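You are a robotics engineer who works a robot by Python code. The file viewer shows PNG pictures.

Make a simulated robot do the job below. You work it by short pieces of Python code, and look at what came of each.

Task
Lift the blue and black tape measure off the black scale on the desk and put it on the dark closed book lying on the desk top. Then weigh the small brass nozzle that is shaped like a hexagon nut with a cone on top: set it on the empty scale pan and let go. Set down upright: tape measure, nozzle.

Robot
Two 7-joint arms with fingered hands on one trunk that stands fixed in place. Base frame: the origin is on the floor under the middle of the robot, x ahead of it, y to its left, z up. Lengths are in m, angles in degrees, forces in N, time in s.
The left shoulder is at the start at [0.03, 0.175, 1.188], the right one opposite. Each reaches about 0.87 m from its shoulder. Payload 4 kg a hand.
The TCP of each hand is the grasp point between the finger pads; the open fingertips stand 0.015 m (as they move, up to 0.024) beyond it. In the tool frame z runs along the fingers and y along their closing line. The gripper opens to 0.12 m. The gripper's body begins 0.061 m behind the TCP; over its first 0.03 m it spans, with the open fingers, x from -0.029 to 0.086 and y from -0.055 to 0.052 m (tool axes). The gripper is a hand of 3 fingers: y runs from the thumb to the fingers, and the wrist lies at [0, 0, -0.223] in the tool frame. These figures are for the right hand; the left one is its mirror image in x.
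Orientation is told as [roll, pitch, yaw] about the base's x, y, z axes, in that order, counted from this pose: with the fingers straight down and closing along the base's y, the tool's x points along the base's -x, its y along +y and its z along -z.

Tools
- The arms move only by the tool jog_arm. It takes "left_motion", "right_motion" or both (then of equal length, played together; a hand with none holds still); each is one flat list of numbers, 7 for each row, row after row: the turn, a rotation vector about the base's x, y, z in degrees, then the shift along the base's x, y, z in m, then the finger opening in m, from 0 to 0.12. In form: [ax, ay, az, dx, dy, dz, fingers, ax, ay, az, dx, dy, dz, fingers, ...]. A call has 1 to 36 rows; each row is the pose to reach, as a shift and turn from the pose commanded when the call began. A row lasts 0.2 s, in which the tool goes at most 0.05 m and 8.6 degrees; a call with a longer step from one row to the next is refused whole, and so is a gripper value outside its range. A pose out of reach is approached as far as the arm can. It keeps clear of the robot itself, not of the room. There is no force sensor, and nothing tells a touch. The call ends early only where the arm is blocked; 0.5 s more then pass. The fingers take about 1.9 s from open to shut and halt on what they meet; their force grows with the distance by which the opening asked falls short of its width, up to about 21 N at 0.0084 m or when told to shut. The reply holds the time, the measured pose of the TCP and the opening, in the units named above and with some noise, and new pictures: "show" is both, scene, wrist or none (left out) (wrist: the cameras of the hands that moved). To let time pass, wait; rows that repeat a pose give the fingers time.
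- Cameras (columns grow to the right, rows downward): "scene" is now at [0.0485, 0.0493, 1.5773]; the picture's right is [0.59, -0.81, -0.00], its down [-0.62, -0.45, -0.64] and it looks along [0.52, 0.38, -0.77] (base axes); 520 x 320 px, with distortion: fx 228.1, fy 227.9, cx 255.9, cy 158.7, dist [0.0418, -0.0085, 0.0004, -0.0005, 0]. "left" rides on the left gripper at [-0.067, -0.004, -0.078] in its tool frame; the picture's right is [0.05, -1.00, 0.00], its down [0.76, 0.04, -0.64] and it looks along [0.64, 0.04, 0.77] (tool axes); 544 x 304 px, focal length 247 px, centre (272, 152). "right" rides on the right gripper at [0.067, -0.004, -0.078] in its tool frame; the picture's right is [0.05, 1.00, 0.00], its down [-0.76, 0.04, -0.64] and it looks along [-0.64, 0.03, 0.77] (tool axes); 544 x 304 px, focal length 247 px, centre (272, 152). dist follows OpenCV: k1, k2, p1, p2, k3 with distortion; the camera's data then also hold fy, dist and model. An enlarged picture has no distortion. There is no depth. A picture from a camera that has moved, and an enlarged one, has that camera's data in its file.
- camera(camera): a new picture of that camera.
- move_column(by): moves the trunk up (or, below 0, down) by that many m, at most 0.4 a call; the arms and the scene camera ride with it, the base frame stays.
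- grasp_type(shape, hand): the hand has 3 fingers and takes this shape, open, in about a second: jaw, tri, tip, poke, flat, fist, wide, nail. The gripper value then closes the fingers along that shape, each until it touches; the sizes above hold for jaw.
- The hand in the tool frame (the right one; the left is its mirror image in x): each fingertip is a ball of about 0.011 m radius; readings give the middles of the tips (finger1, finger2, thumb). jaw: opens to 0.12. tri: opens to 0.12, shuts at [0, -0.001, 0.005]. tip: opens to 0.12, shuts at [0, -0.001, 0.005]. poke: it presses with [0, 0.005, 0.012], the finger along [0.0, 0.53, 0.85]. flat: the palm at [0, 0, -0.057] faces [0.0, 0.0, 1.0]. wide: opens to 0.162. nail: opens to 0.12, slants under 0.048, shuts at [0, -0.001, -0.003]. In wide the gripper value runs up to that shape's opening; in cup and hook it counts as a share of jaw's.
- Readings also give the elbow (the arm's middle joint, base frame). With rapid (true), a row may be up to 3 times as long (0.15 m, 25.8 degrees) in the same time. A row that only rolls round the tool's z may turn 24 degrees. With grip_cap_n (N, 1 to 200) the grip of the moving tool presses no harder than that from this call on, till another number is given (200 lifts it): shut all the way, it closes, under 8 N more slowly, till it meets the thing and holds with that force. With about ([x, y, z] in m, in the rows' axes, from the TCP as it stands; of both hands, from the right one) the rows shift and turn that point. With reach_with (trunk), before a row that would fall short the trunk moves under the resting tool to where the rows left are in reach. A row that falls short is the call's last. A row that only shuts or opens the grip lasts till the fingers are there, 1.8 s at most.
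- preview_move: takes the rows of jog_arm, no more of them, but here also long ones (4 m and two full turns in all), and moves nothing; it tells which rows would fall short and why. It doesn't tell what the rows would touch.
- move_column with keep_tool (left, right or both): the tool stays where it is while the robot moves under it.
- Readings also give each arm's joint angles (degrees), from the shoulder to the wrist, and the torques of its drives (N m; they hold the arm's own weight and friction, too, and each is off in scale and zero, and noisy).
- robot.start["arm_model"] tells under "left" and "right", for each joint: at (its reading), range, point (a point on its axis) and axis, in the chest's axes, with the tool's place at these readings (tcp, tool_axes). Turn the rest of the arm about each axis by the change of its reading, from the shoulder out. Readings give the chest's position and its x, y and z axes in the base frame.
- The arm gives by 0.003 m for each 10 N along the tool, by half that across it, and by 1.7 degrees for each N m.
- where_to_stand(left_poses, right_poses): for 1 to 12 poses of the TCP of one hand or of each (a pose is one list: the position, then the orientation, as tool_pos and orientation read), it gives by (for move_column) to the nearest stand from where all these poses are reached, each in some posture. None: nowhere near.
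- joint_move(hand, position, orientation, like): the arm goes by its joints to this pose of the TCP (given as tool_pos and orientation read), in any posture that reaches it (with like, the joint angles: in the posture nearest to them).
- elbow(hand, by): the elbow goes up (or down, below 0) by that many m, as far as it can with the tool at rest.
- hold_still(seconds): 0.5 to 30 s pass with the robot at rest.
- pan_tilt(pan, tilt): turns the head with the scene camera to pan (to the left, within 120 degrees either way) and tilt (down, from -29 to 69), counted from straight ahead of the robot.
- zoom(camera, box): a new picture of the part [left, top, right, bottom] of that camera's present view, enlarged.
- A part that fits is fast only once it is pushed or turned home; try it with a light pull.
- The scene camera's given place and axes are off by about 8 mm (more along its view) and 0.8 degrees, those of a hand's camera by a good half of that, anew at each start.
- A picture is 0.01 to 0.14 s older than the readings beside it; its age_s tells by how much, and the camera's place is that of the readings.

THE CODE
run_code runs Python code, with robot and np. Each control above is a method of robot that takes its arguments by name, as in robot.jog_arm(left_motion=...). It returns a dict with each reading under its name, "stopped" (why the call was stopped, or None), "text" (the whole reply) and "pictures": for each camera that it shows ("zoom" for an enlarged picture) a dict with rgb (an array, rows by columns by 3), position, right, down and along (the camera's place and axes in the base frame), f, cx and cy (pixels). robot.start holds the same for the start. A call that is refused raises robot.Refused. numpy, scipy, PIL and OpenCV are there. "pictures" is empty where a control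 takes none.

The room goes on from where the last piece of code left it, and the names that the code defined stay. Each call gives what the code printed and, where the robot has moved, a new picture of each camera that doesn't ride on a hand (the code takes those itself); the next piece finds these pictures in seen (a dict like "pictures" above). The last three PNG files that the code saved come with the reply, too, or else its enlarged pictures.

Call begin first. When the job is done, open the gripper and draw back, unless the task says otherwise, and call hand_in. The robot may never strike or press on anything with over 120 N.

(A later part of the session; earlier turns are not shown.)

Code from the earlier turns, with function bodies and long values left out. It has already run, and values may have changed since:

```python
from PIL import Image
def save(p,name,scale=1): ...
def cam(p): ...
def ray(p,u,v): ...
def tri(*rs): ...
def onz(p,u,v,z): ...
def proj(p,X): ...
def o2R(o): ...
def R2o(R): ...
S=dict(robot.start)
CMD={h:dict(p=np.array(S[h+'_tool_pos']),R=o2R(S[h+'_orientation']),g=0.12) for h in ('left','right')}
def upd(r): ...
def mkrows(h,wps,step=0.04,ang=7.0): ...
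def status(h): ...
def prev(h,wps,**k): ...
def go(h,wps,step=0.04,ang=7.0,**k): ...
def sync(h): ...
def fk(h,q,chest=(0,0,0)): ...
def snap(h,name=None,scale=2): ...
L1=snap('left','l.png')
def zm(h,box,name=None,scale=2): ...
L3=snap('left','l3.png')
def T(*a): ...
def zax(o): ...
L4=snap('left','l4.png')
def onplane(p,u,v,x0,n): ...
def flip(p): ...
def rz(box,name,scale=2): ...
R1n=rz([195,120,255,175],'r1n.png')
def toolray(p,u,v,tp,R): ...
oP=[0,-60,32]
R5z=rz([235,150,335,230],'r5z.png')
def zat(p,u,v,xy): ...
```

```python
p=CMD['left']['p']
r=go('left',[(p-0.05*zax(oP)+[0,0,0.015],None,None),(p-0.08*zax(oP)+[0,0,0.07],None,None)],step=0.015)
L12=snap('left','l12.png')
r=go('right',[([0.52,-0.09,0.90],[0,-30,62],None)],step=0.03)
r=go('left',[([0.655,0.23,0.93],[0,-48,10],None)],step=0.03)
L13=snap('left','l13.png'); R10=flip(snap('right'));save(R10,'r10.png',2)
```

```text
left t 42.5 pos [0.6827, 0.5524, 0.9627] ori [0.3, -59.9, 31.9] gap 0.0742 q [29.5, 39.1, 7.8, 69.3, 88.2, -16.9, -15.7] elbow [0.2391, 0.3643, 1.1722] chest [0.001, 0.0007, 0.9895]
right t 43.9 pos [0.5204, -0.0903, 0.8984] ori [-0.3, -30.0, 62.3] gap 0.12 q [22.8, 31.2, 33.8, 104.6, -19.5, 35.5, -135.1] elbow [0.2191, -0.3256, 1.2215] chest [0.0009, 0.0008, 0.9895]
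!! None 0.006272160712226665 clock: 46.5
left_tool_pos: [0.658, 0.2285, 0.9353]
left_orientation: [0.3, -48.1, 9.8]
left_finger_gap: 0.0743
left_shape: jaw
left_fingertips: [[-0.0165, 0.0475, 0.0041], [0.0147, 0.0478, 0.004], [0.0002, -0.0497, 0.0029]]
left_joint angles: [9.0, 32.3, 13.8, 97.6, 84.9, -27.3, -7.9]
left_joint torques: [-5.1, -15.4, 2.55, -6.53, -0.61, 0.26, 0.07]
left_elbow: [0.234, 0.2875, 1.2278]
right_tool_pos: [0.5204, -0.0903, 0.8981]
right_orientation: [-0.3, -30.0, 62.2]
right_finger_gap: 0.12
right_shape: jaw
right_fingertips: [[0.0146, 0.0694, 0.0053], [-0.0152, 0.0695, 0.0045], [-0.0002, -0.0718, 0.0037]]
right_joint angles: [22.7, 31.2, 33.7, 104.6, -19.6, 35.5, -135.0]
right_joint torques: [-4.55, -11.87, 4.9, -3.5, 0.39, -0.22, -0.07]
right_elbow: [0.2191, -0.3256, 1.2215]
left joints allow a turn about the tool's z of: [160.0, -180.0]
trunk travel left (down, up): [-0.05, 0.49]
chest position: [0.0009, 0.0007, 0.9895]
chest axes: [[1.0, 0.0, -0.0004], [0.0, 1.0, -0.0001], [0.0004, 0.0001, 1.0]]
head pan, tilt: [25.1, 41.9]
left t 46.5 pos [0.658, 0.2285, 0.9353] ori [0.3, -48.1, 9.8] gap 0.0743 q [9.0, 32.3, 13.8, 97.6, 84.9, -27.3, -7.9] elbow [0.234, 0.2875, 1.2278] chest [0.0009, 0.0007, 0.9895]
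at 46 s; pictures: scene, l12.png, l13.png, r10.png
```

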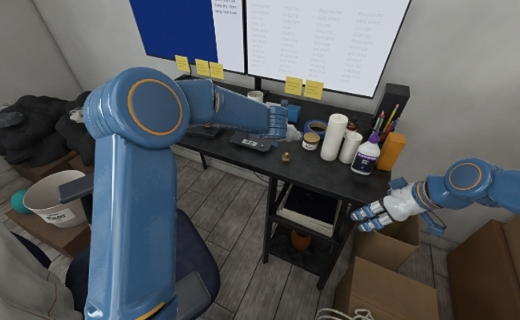

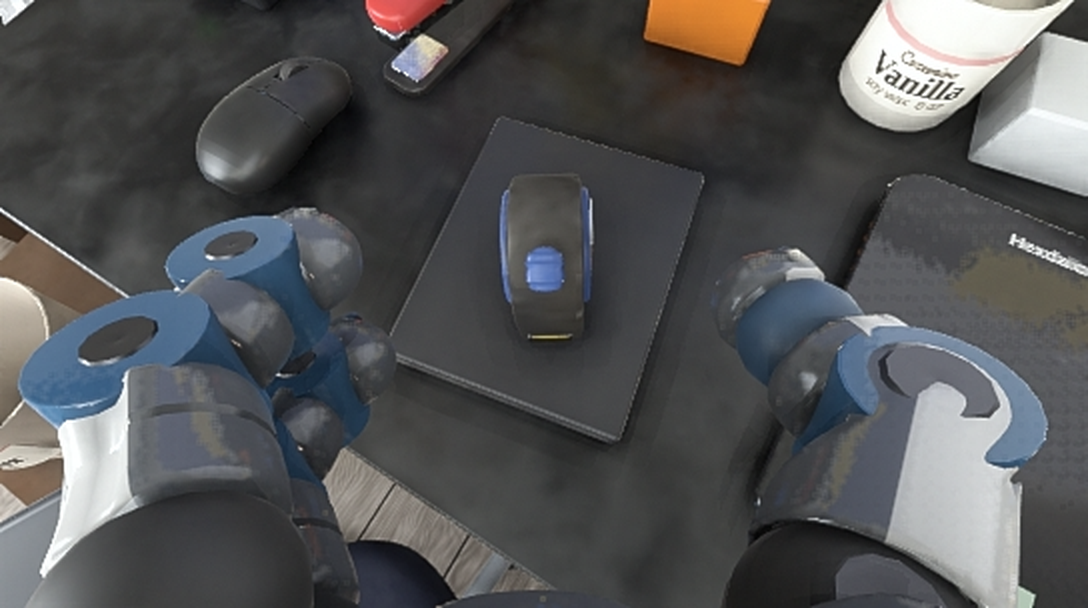

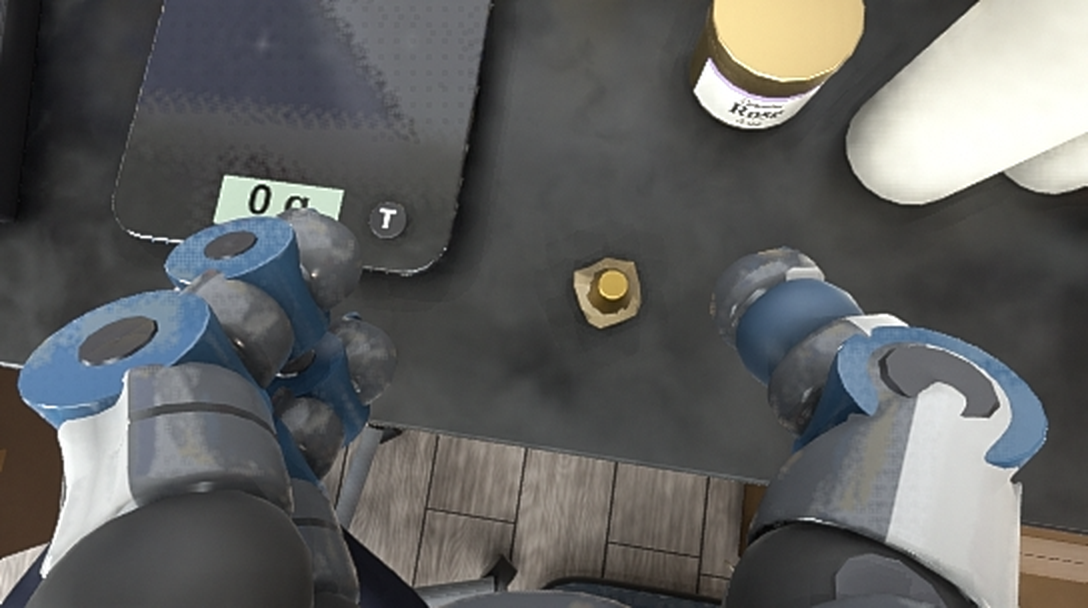

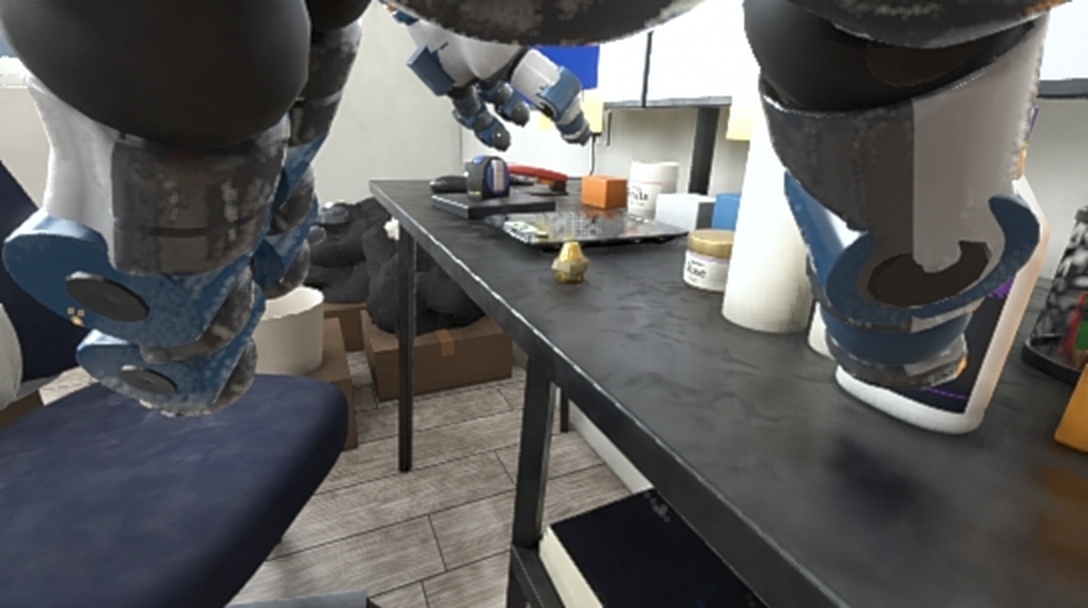

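```python
L13z=zm('left',[278,120,330,172],'l13z.png')
R11z=rz([233,146,283,196],'r11z.png')
r=upd(robot.hold_still(seconds=0.5));status('left')
```

```text
left t 47.0 pos [0.6591, 0.2303, 0.9348] ori [0.2, -48.1, 9.9] gap 0.0743 q [9.1, 32.3, 13.7, 97.7, 85.0, -27.2, -8.0] elbow [0.234, 0.2875, 1.2278] chest [0.0009, 0.0006, 0.9895]
at 47 s; pictures: scene, l13z.png, r11z.png
```

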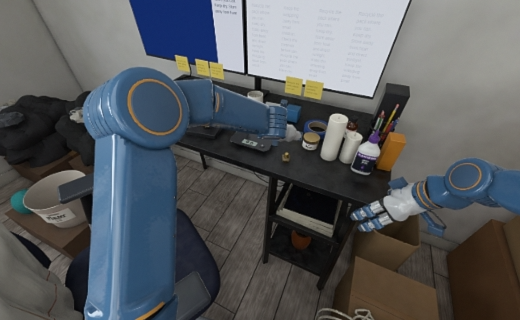

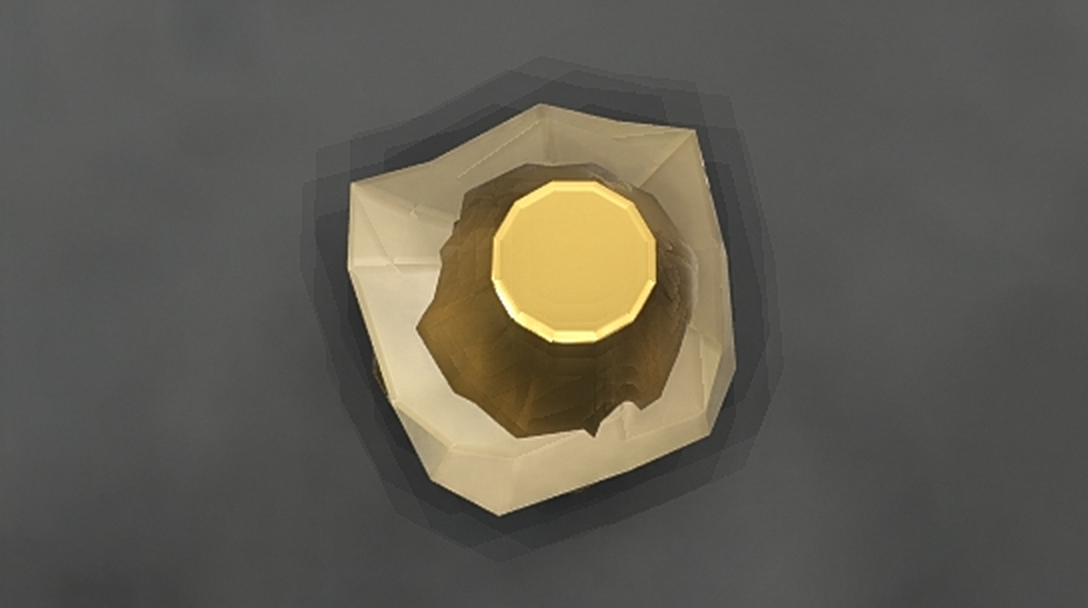

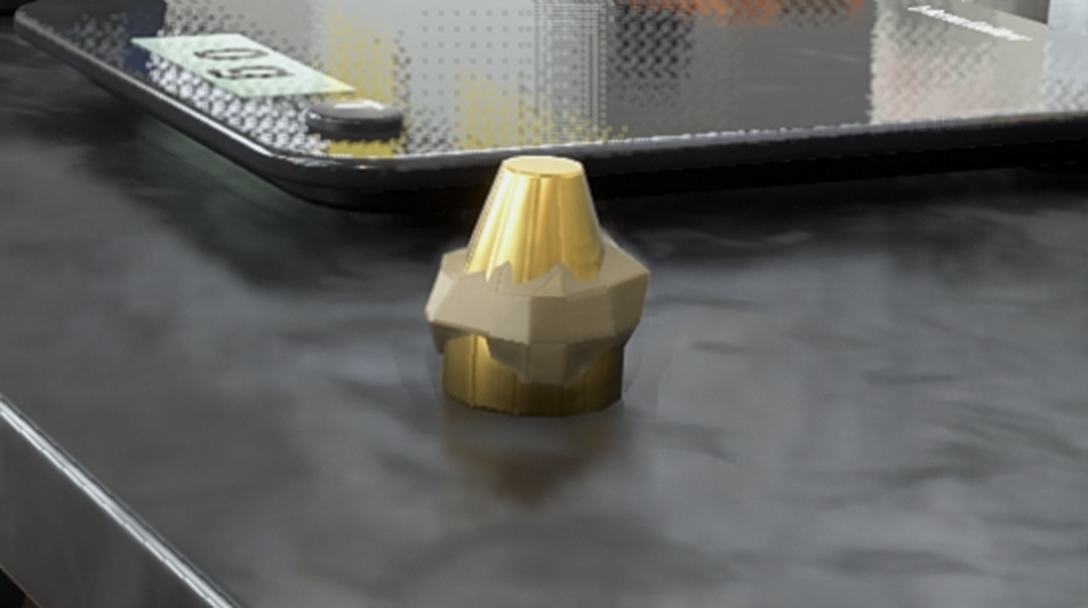

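```python
print('top',T((L13z,574,262),(R11z,543,165)),T((L13z,574,262),(R1n,575,157)),T((L13z,574,262),(L3,735,554)))
print('T',T((L13,387,219),(L1,743,461),(L3,533,467),(L4,644,490)), T((L13,387,219),(R11z,355,107)))
top=T((L13z,574,262),(R11z,543,165))[0]
for v in (165,285,325,395): print(v,zat(R11z,535,v,top[:2]))
for v in (157,290,350,425): print(v,zat(R1n,560,v,top[:2]))
out=[(352,183),(349,268),(385,385),(433,478),(499,514),(708,434),(734,368),(724,260),(695,130),(542,104)]
P=np.array([onz(L13z,u/2,v/2,0.814) for u,v in out])[:,:2];print(((P-top[:2])*1000).round(1))
for yaw in range(-30,61,5):
    n=np.array([-np.sin(np.radians(yaw)),np.cos(np.radians(yaw))]);d=(P-top[:2])@n;print(yaw,(d.max()*1000).round(1),(d.min()*1000).round(1),((d.max()-d.min())*1000).round(1))
```

```text
top (array([0.6871, 0.2054, 0.8327]), [0.0034, 0.0034]) (array([0.6864, 0.205 , 0.8334]), [0.0032, 0.0032]) (array([0.6915, 0.2041, 0.7975]), [0.0008, 0.0008])
T (array([0.7057, 0.3147, 0.8146]), [0.0009, 0.0002, 0.0017, 0.001]) (array([0.7066, 0.3112, 0.819 ]), [0.0032, 0.0032])
165 [0.6891 0.2043 0.8334]
285 [0.6898 0.2039 0.8152]
325 [0.6901 0.2037 0.809 ]
395 [0.6906 0.2035 0.798 ]
157 [0.6879 0.2047 0.8336]
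290 [0.6891 0.2036 0.8166]
350 [0.6897 0.2031 0.8087]
425 [0.6904 0.2025 0.7987]
[[  4.4  18. ]
 [ -2.3  17.4]
 [-11.1  13.4]
 [-17.7   8.9]
 [-19.8   3.5]
 [-11.6 -11.6]
 [ -6.2 -13. ]
 [  2.1 -11.3]
 [ 12.   -7.9]
 [ 12.6   4.1]]
-30 17.8 -15.8 33.6
-25 18.2 -15.4 33.6
-20 18.4 -14.9 33.3
-15 18.5 -14.2 32.7
-10 18.5 -13.9 32.4
-5 18.3 -13.5 31.8
0 18.0 -13.0 31.0
5 17.5 -12.4 30.0
10 17.5 -11.7 29.3
15 17.4 -11.5 28.9
20 17.1 -11.5 28.7
25 16.8 -12.2 29.1
30 17.2 -12.8 30.0
35 17.4 -13.4 30.8
40 18.2 -13.8 32.0
45 18.8 -14.1 32.9
50 19.3 -14.3 33.6
55 19.6 -14.4 34.0
60 19.8 -14.3 34.1
at 47 s; pictures: none, as the robot has not moved
```

```python
for sh in ('tri','nail','tip'):
    r=upd(robot.grasp_type(shape=sh,hand='left'));print(sh,r['left_finger_gap'],r['left_fingertips'])
    CMD['left']['g']=0.12
    for g in (0.05,0.029):
        r=go('left',[(None,None,g),(None,None,g)]);print('  ',g,r['left_finger_gap'],r['left_fingertips'])
    a=snap('left');b=flip(zm('right',[215,225,335,295]))
    im=np.concatenate([a['rgb'],b['rgb'][:304,:544]],1);Image.fromarray(im).resize((1632,456),Image.LANCZOS).save(sh+'.png')
```

```text
tri 0.1199 [[-0.0157, 0.0701, 0.0049], [0.0156, 0.0697, 0.0046], [-0.0006, -0.0698, 0.0036]]
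left t 50.0 pos [0.6591, 0.2303, 0.9349] ori [0.2, -48.1, 9.9] gap 0.0515 q [9.1, 32.3, 13.7, 97.6, 85.0, -27.2, -8.0] elbow [0.234, 0.2875, 1.2278] chest [0.0009, 0.0006, 0.9895]
   0.05 0.0515 [[-0.0148, 0.0363, 0.0039], [0.0166, 0.0358, 0.0034], [0.0003, -0.0373, 0.0036]]
left t 51.9 pos [0.6591, 0.2303, 0.9349] ori [0.2, -48.1, 9.9] gap 0.0287 q [9.1, 32.3, 13.7, 97.6, 85.0, -27.2, -8.0] elbow [0.234, 0.2875, 1.2278] chest [0.0009, 0.0006, 0.9895]
   0.029 0.0287 [[-0.0145, 0.0214, 0.003], [0.0155, 0.0217, 0.0031], [-0.0002, -0.0202, 0.0021]]
nail 0.1189 [[-0.0154, 0.0654, 0.0072], [0.0148, 0.0664, 0.0061], [0.0004, -0.0693, 0.0051]]
left t 55.3 pos [0.6591, 0.2303, 0.9349] ori [0.2, -48.1, 9.9] gap 0.0507 q [9.1, 32.3, 13.7, 97.6, 85.0, -27.2, -8.0] elbow [0.234, 0.2875, 1.2278] chest [0.0009, 0.0006, 0.9895]
   0.05 0.0507 [[-0.0155, 0.0347, -0.0015], [0.015, 0.0346, -0.0022], [0.0006, -0.0365, -0.0037]]
left t 57.1 pos [0.6591, 0.2303, 0.9349] ori [0.2, -48.1, 9.9] gap 0.0292 q [9.1, 32.3, 13.7, 97.6, 85.0, -27.2, -8.0] elbow [0.234, 0.2875, 1.2278] chest [0.0009, 0.0006, 0.9895]
   0.029 0.0292 [[-0.0146, 0.0235, -0.0038], [0.0149, 0.0245, -0.0039], [0.0003, -0.0262, -0.0056]]
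tip 0.1185 [[-0.0154, 0.0677, 0.0064], [0.0145, 0.069, 0.0063], [-0.0003, -0.0687, 0.0049]]
left t 60.0 pos [0.6591, 0.2303, 0.9349] ori [0.2, -48.1, 9.9] gap 0.0513 q [9.1, 32.3, 13.7, 97.6, 85.0, -27.2, -8.0] elbow [0.234, 0.2875, 1.2278] chest [0.0009, 0.0006, 0.9895]
   0.05 0.0513 [[-0.0163, 0.0361, 0.0049], [0.0151, 0.036, 0.0047], [-0.0001, -0.0371, 0.0032]]
left t 61.7 pos [0.6591, 0.2303, 0.9349] ori [0.2, -48.1, 9.9] gap 0.0289 q [9.1, 32.3, 13.7, 97.6, 85.0, -27.2, -8.0] elbow [0.234, 0.2875, 1.2278] chest [0.0009, 0.0006, 0.9895]
   0.029 0.0289 [[-0.0155, 0.0256, 0.005], [0.0149, 0.0249, 0.0052], [0.0003, -0.0263, 0.0032]]
at 62 s; pictures: scene, tri.png, nail.png, tip.png
```

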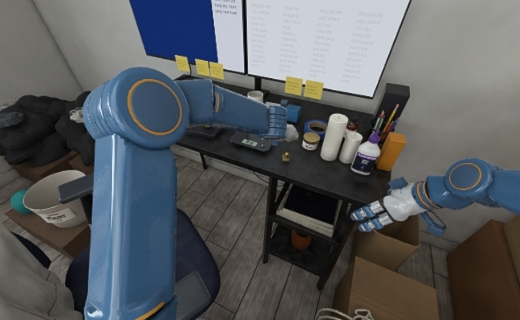

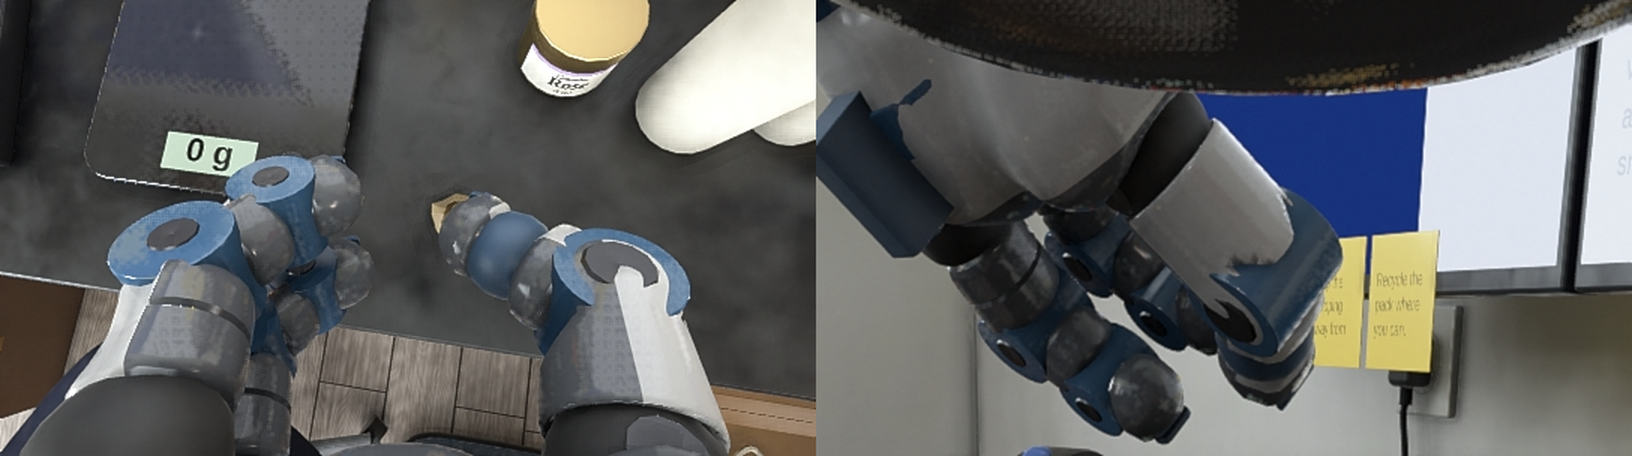

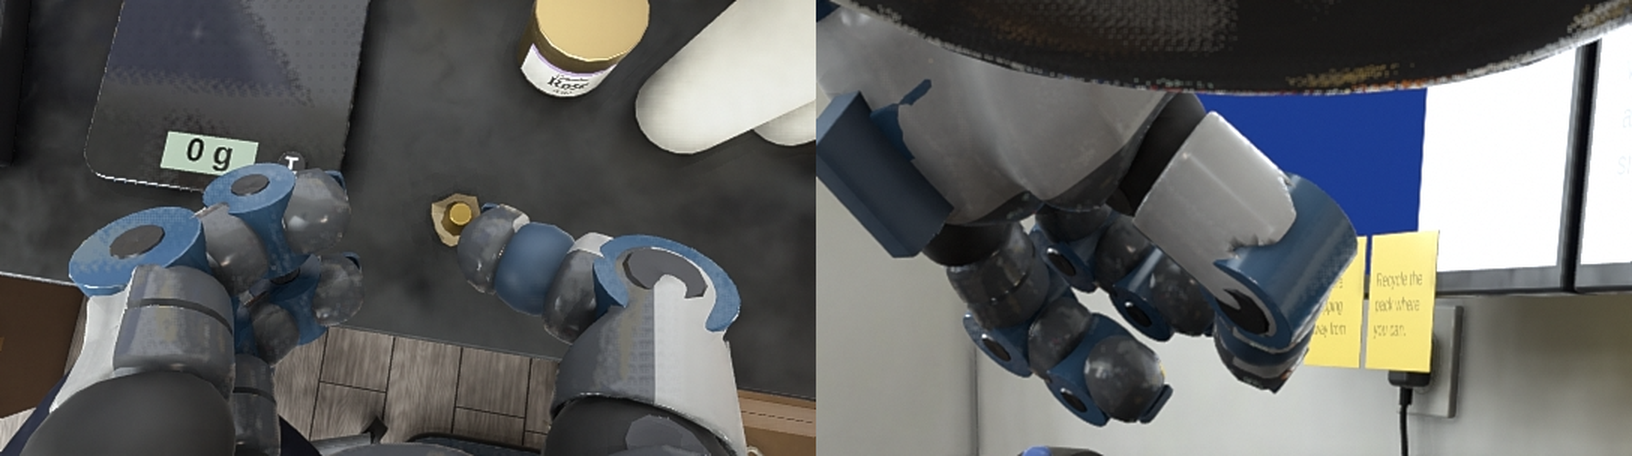

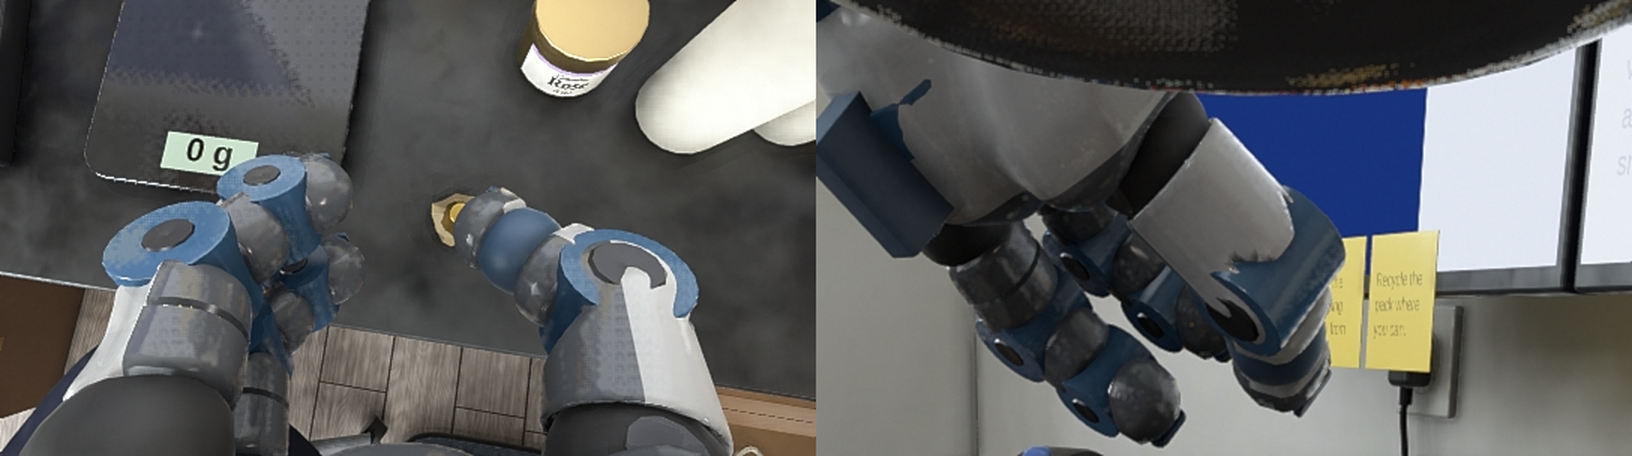

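```python
A=np.array([0.0,-0.0248,0.0032]);B=np.array([0.015,0.0235,0.0052])
ey=(B-A)/np.linalg.norm(B-A);ez=np.array([0,0,1.])-ey*ey[2];ez/=np.linalg.norm(ez);ex=np.cross(ey,ez)
RPT=np.stack([ex,ey,ez],1);CP=(A+B)/2
def pinch(c,t,yaw):
    R=o2R([0,-t,yaw])@RPT.T
    return np.array(c)-R@CP,R
def tips():
    return (np.array(S['left_tool_pos'])+(o2R(S['left_orientation'])@np.array(S['left_fingertips']).T).T).round(4)
tt=42
r=upd(robot.move_column(by=0.03,keep_tool='both'));sync('left');sync('right');status('left');status('right')
cN=np.array([0.686,0.2075,0.8125])
p1,Rn=pinch(cN,tt,18);p2,Rp=pinch([0.783,0.362,0.8295],tt,15)
print(p1,R2o(Rn),p2,R2o(Rp))
prev('left',[(p1+[0,0,0.06],Rn,0.045),(p1,None,None),(p1+[0,0,0.05],None,None),(p2+[0,0,0.033],Rp,None),(p2,None,None)])
print(np.linalg.norm(p2-0.223*Rp[:,2]-[0.03,0.175,1.02]))
```

```text
left t 62.9 pos [0.6589, 0.2301, 0.9346] ori [0.2, -47.8, 9.8] gap 0.0294 q [9.5, 34.6, 12.7, 98.9, 76.8, -26.6, 0.1] elbow [0.2472, 0.2901, 1.2458] chest [-0.0004, 0.0011, 1.0154]
right t 62.9 pos [0.5201, -0.0903, 0.8976] ori [-0.1, -29.9, 61.9] gap 0.12 q [22.2, 33.6, 31.3, 105.9, -20.6, 31.7, -135.5] elbow [0.2328, -0.3228, 1.2369] chest [-0.0004, 0.0011, 1.0154]
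[0.68911461 0.20665265 0.82049336] [ 16.96282033 -39.07335052  -4.44104494] [0.78606599 0.3609908  0.83749336] [ 16.96282033 -39.07335052  -7.44104494]
13 rows: every row is in reach
left fingertips at the last pose, as now bent (base frame): [[0.799, 0.385, 0.849], [0.776, 0.388, 0.83], [0.789, 0.335, 0.829]]
0.6300592533420203
at 63 s; pictures: scene
```

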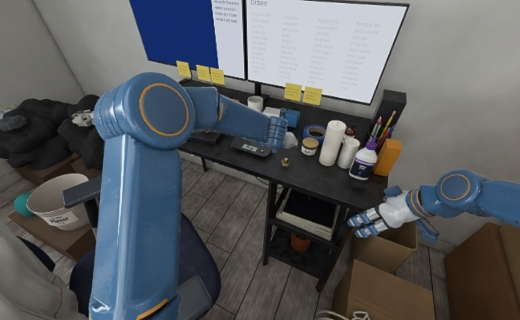

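```python
r=go('left',[(p1+[0,0,0.045],Rn,0.05),(None,None,None)],step=0.015,ang=4)
r=go('right',[([0.51,-0.06,0.86],[0,-32,57],None),(None,None,None)],step=0.02)
print(S['left_fingertips'],tips())
L14=snap('left','l14.png'); R12=flip(snap('right'));
c=proj(R12,cN+[0,0,0.02]);print(c)
def rzc(X,half,name):
    p=robot.camera(camera='right')['pictures']['right'];c=proj(p,X)
    return rz([c[0]-half,c[1]-half*0.56,c[0]+half,c[1]+half*0.56],name)
def lzc(X,half,name):
    p=robot.camera(camera='left')['pictures']['left'];c=proj(p,X)
    return zm('left',[c[0]-half,c[1]-half*0.56,c[0]+half,c[1]+half*0.56],name)
R12z=rzc(cN+[0,0,0.025],70,'r12z.png');L14z=lzc(cN,90,'l14z.png')
```

```text
left t 64.6 pos [0.6893, 0.2067, 0.8654] ori [16.9, -39.3, -4.3] gap 0.0492 q [3.8, 49.1, 10.4, 85.1, 87.2, -36.5, -19.0] elbow [0.3028, 0.2486, 1.1911] chest [-0.0004, 0.0011, 1.0155]
right t 65.9 pos [0.509, -0.061, 0.8606] ori [0.1, -32.0, 57.1] gap 0.12 q [16.0, 35.3, 24.6, 112.6, -23.6, 18.6, -126.4] elbow [0.2445, -0.305, 1.2379] chest [-0.0003, 0.001, 1.0155]
[[-0.0149, 0.0346, 0.0045], [0.0146, 0.0355, 0.0045], [-0.0005, -0.0367, 0.003]] [[0.6998 0.2403 0.8793]
 [0.677  0.2429 0.8608]
 [0.6958 0.1718 0.8552]]
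[279.92432623 108.44259499]
at 66 s; pictures: scene, l14.png, r12z.png, l14z.png
```

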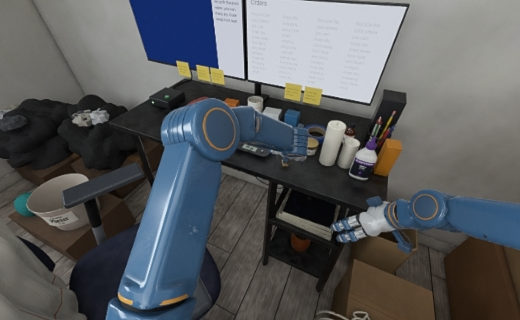

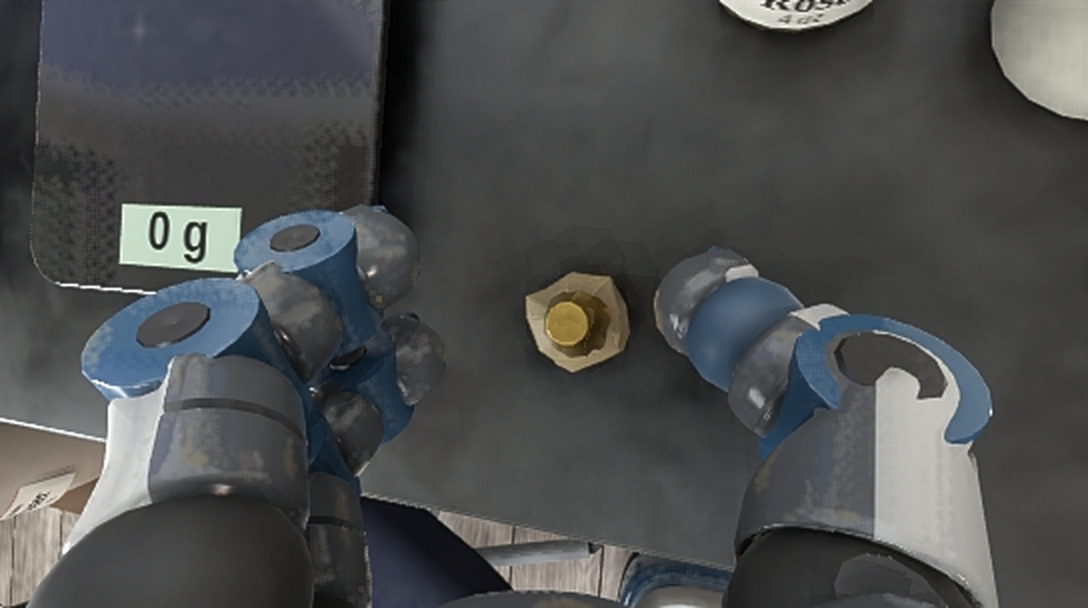

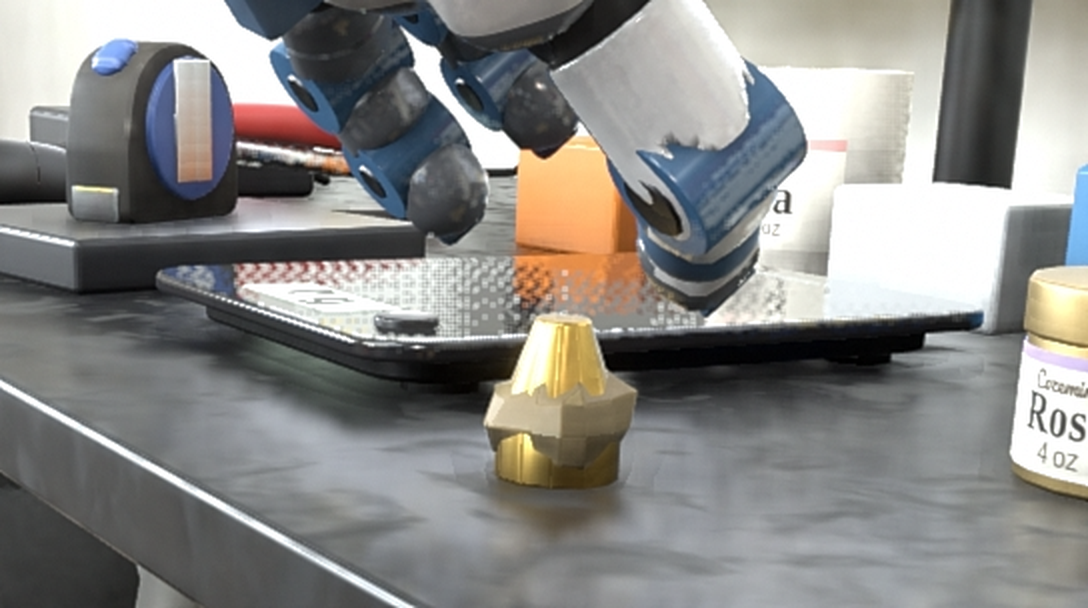

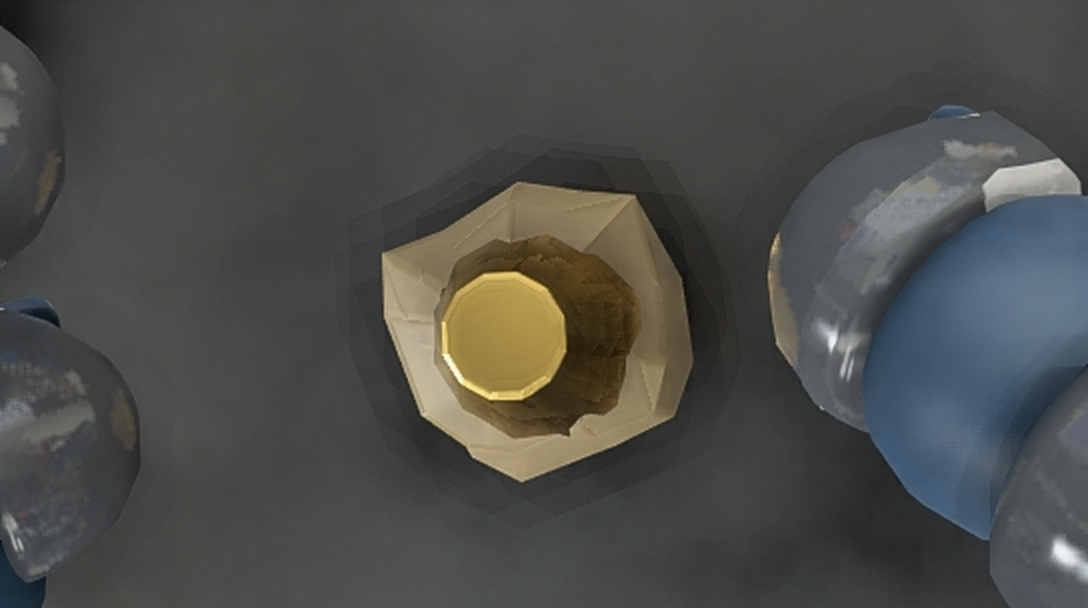

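```python
print('top',T((L13z,574,262),(L14z,503,336)))
for a,b in (((352,183),(384,254)),((349,268),(385,314)),((499,514),(523,481)),((708,434),(674,417)),((734,368),(692,359)),((695,130),(636,196)),((542,104),(517,183))):
    print(T((L13z,*a),(L14z,*b)))
tp_=tips()
for t_ in tp_: print(t_,'L',2*proj(L14,t_),'R',2*proj(R12z,t_))
print('top in R',2*proj(R12z,[0.6865,0.2055,0.832]))
out=[(384,254),(385,314),(420,412),(472,458),(523,481),(674,417),(692,359),(680,272),(636,196),(517,183)]
P=np.array([onz(L14z,u/2,v/2,0.814) for u,v in out])[:,:2]
e1=np.array([np.cos(np.radians(18)),np.sin(np.radians(18))]);e2=np.array([-e1[1],e1[0]])
print((np.stack([(P-cN[:2])@e1,(P-cN[:2])@e2],1)*1000).round(1))
for z in (0.83,0.833):
    X=onz(L14z,503/2,336/2,z);print(X,(X[:2]-cN[:2])@e1,(X[:2]-cN[:2])@e2)
```

```text
top (array([0.6839, 0.2072, 0.8344]), [0.0002, 0.0002])
(array([0.6904, 0.2235, 0.8198]), [0.0001, 0.0001])
(array([0.6841, 0.223 , 0.8192]), [0.0003, 0.0003])
(array([0.6676, 0.2089, 0.8119]), [0.0002, 0.0002])
(array([0.6759, 0.1937, 0.8122]), [0.0002, 0.0002])
(array([0.6817, 0.1923, 0.8108]), [0.0004, 0.0004])
(array([0.6978, 0.1982, 0.8199]), [0.0001, 0.0001])
(array([0.6983, 0.21  , 0.8203]), [0.0002, 0.0002])
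[0.6998 0.2403 0.8793] L [362.64186654 240.21240266] R [516.47757327  91.67954352]
[0.677  0.2429 0.8608] L [394.81674113 345.11474593] R [421.53826258 175.15876565]
[0.6958 0.1718 0.8552] L [713.51159249 286.12506613] R [673.95495459 230.59958698]
top in R [540.33305955 324.50718217]
[[  9.8  15.5]
 [  3.5  17. ]
 [ -7.4  15.8]
 [-13.2  11.3]
 [-16.7   6.6]
 [-13.6 -10.2]
 [ -8.3 -13.3]
 [  0.4 -14.2]
 [  9.  -11.8]
 [ 13.4  -0.2]]
[0.6838 0.2083 0.83  ] -0.0018451107403494593 0.001440682600661057
[0.684  0.2077 0.833 ] -0.0018403096337153175 0.0008082452920089315
at 66 s; pictures: none, as the robot has not moved
```

```python
cN=np.array([0.6868,0.2078,0.8165]);p1,Rn=pinch(cN,tt,18)
r=go('left',[(p1+[0,0,0.008],Rn,0.046),(None,None,None)],step=0.007)
print(S['left_fingertips'],tips())
L15z=lzc(cN,110,'l15z.png');R13z=rzc(cN+[0,0,0.008],50,'r13z.png')
for t_ in tips(): print(t_,'L',2*proj(L15z,t_),'R',2*proj(R13z,t_))
```

```text
left t 67.3 pos [0.6893, 0.2071, 0.8325] ori [16.9, -39.3, -4.3] gap 0.0461 q [4.0, 52.3, 8.7, 85.2, 82.0, -34.9, -13.2] elbow [0.3142, 0.2499, 1.1753] chest [-0.0004, 0.0011, 1.0155]
[[-0.0148, 0.0342, 0.0048], [0.0154, 0.0334, 0.0049], [0.0002, -0.0349, 0.0032]] [[0.6999 0.2405 0.846 ]
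 [0.6767 0.2415 0.8266]
 [0.6951 0.1741 0.8222]]
[0.6999 0.2405 0.846 ] L [ 77.96723399 122.87415383] R [508.92286908 130.63580976]
[0.6767 0.2415 0.8266] L [176.05483838 386.07677013] R [381.7741338  252.93559114]
[0.6951 0.1741 0.8222] L [913.45385444 242.64377047] R [709.45235866 341.99058656]
at 67 s; pictures: scene, l15z.png, r13z.png
```

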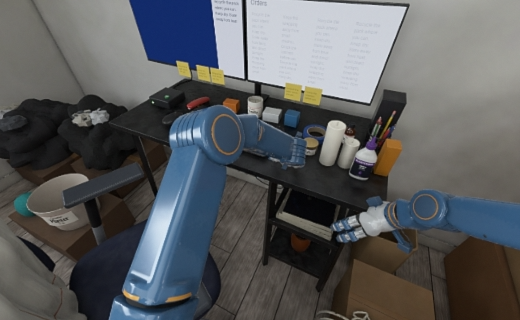

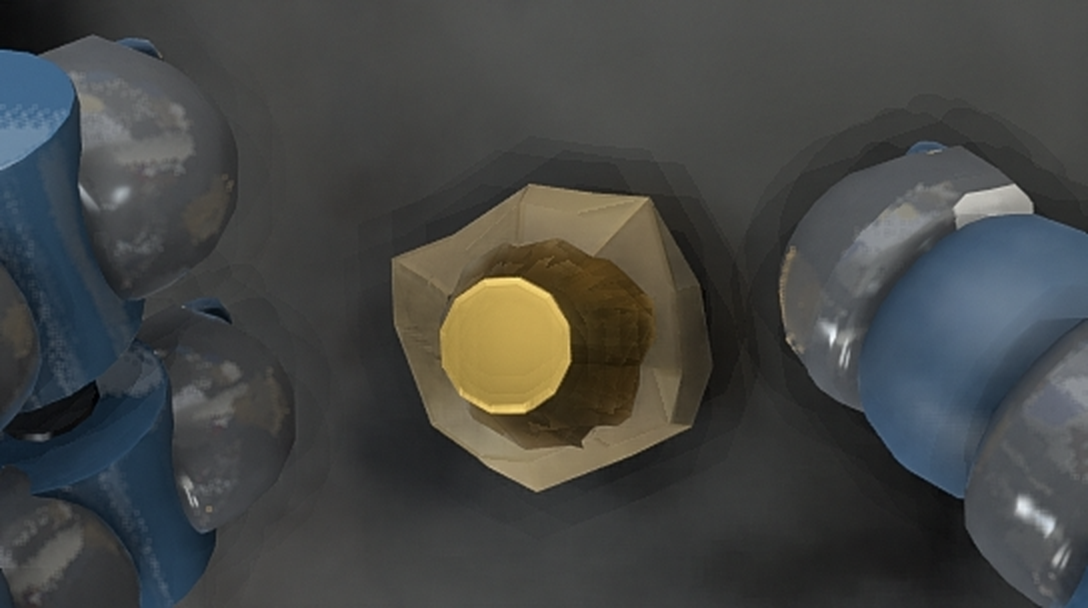

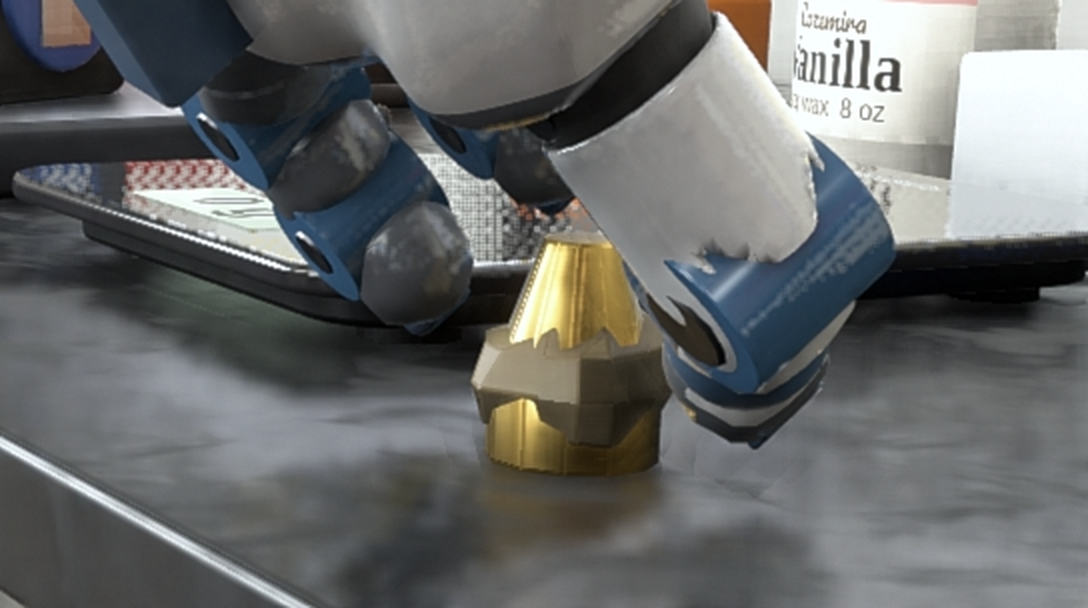

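```python
r=go('left',[(None,None,0.038),(p1+[0,0,0.002],None,None),(None,None,None)],step=0.002,grip_cap_n=9)
print(S['left_fingertips'],tips(),S['left_joint torques'])
L16z=lzc(cN,110,'l16z.png');R14z=rzc(cN+[0,0,0.008],50,'r14z.png')
```

```text
left t 69.3 pos [0.6901, 0.2073, 0.8267] ori [16.9, -39.3, -4.3] gap 0.0371 q [4.1, 53.1, 8.4, 84.9, 81.1, -34.6, -12.3] elbow [0.3146, 0.2482, 1.1753] chest [-0.0003, 0.0011, 1.0155]
[[-0.0148, 0.0293, 0.005], [0.0146, 0.0307, 0.0051], [0.0005, -0.0313, 0.0029]] [[0.7014 0.236  0.839 ]
 [0.6786 0.2391 0.8206]
 [0.695  0.1777 0.8172]] [-7.12, -18.99, 1.76, -5.61, -0.52, -0.04, 0.13]
at 69 s; pictures: scene, l16z.png, r14z.png
```

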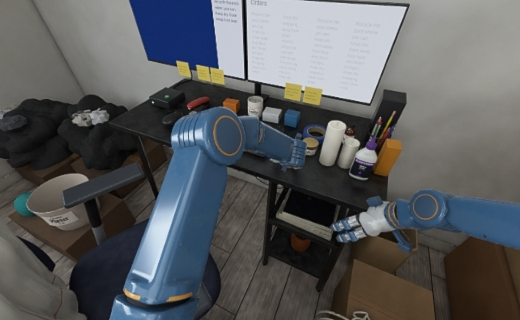

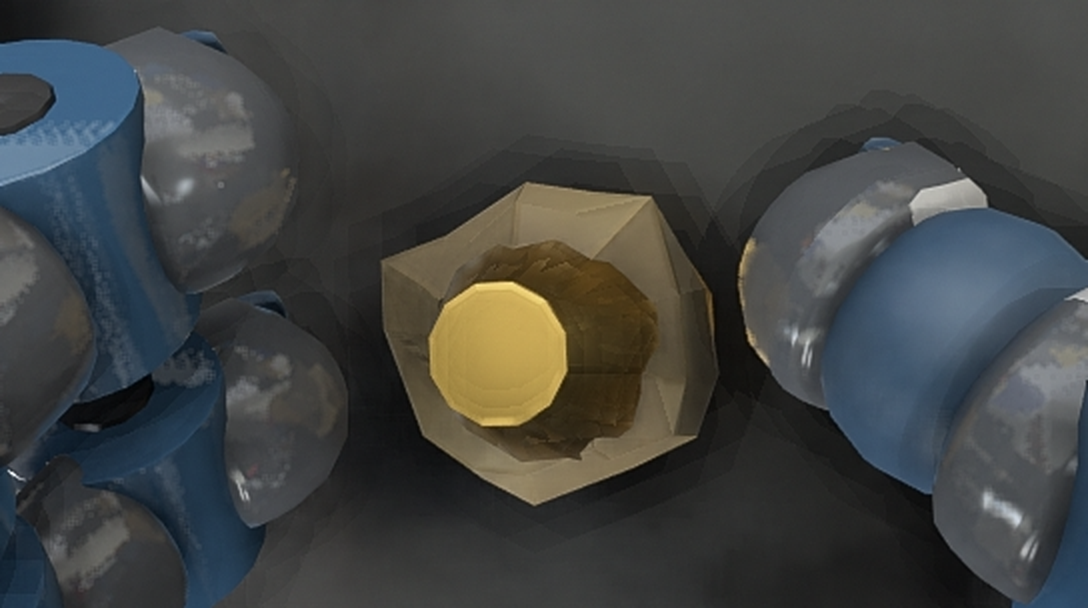

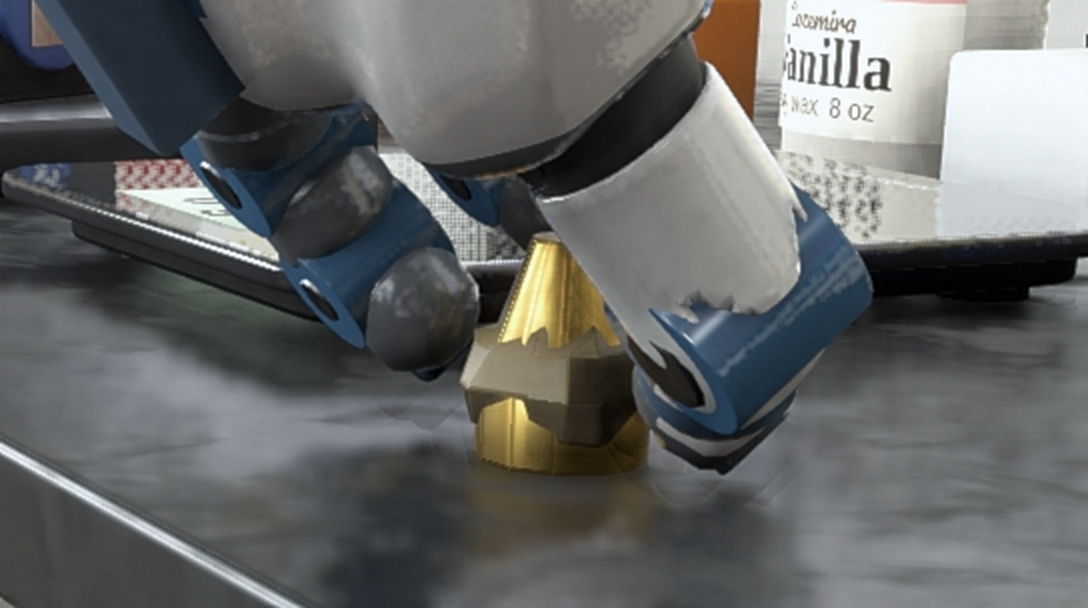

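```python
pN=p1+[0.0,-0.002,0.0005]
r=go('left',[(pN,None,None),(None,None,None)],step=0.002)
r=go('left',[(None,None,g) for g in (0.034,0.030,0.0265,0.0265)])
print(S['left_fingertips'],tips(),S['left_joint torques'])
L17z=lzc(cN,110,'l17z.png');R15z=rzc(cN+[0,0,0.008],50,'r15z.png')
```

```text
left t 70.0 pos [0.6871, 0.2035, 0.8259] ori [16.9, -39.3, -4.3] gap 0.0372 q [3.9, 53.2, 8.3, 85.3, 80.6, -34.8, -11.5] elbow [0.318, 0.2432, 1.1724] chest [-0.0004, 0.0011, 1.0155]
left t 72.0 pos [0.6872, 0.2037, 0.8259] ori [16.9, -39.3, -4.3] gap 0.0261 q [3.9, 53.2, 8.3, 85.3, 80.6, -34.8, -11.5] elbow [0.318, 0.2432, 1.1724] chest [-0.0003, 0.0011, 1.0155]
[[-0.0152, 0.0234, 0.0045], [0.0152, 0.0241, 0.0048], [-0.0002, -0.0242, 0.0025]] [[0.6991 0.2266 0.8375]
 [0.6758 0.2291 0.8181]
 [0.6916 0.1809 0.8187]] [-6.85, -18.5, 2.24, -6.04, -0.58, -0.21, 0.08]
at 72 s; pictures: scene, l17z.png, r15z.png
```

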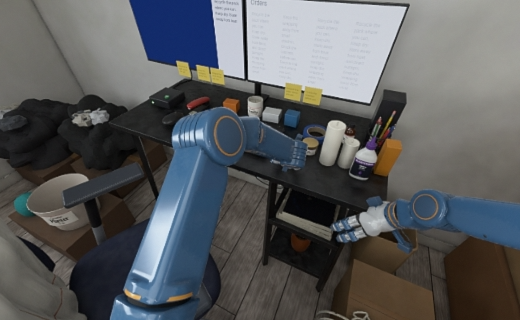

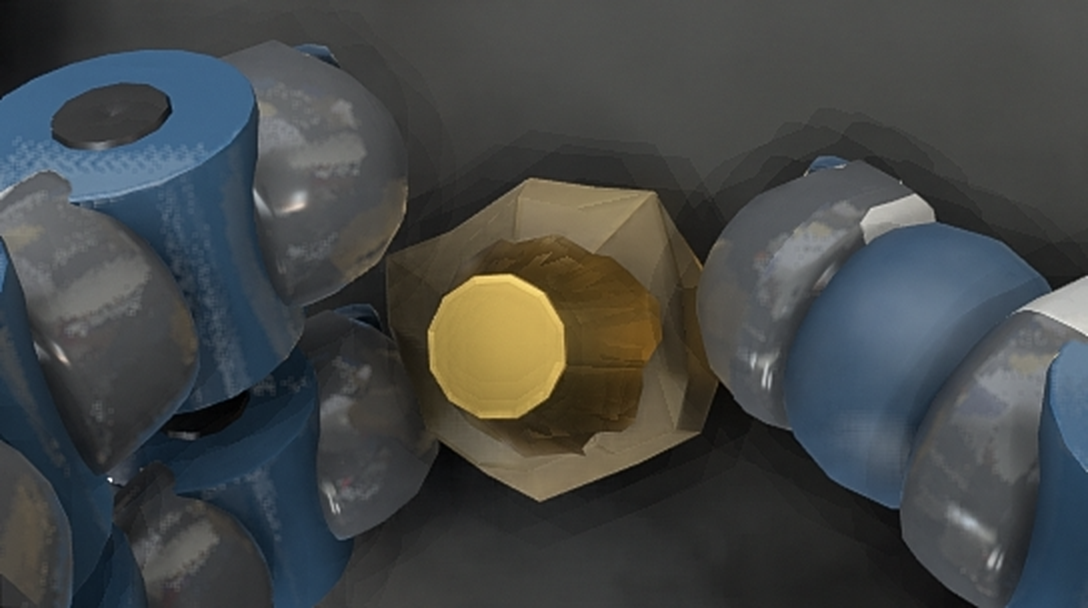

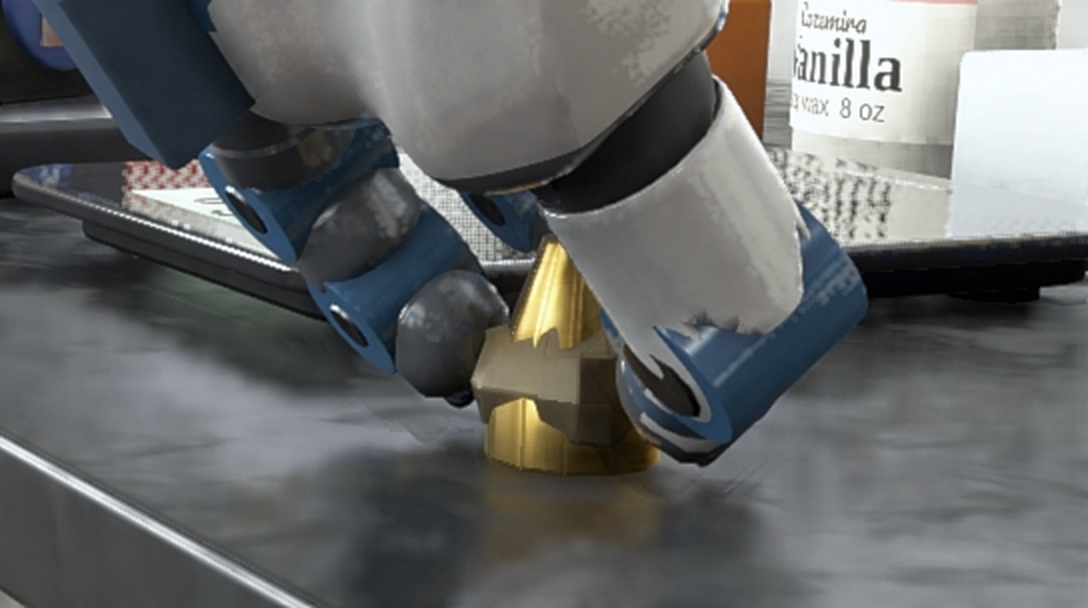

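```python
r=go('left',[(None,None,g) for g in (0.023,0.0195,0.0195)],grip_cap_n=9)
print(S['left_fingertips'],tips(),S['left_joint torques'])
L18z=lzc(cN,110,'l18z.png');R16z=rzc(cN+[0,0,0.008],50,'r16z.png')
```

```text
left t 73.5 pos [0.6872, 0.2036, 0.8261] ori [16.9, -39.3, -4.3] gap 0.0213 q [3.9, 53.2, 8.3, 85.3, 80.6, -34.8, -11.6] elbow [0.318, 0.2432, 1.1724] chest [-0.0003, 0.0011, 1.0155]
[[-0.0148, 0.0172, 0.0035], [0.0161, 0.0212, 0.0033], [0.0004, -0.0195, 0.0022]] [[0.6989 0.2202 0.8368]
 [0.6745 0.2259 0.8182]
 [0.6905 0.1853 0.8198]] [-6.91, -18.17, 1.81, -6.01, -0.54, -0.17, 0.13]
at 74 s; pictures: scene, l18z.png, r16z.png
```

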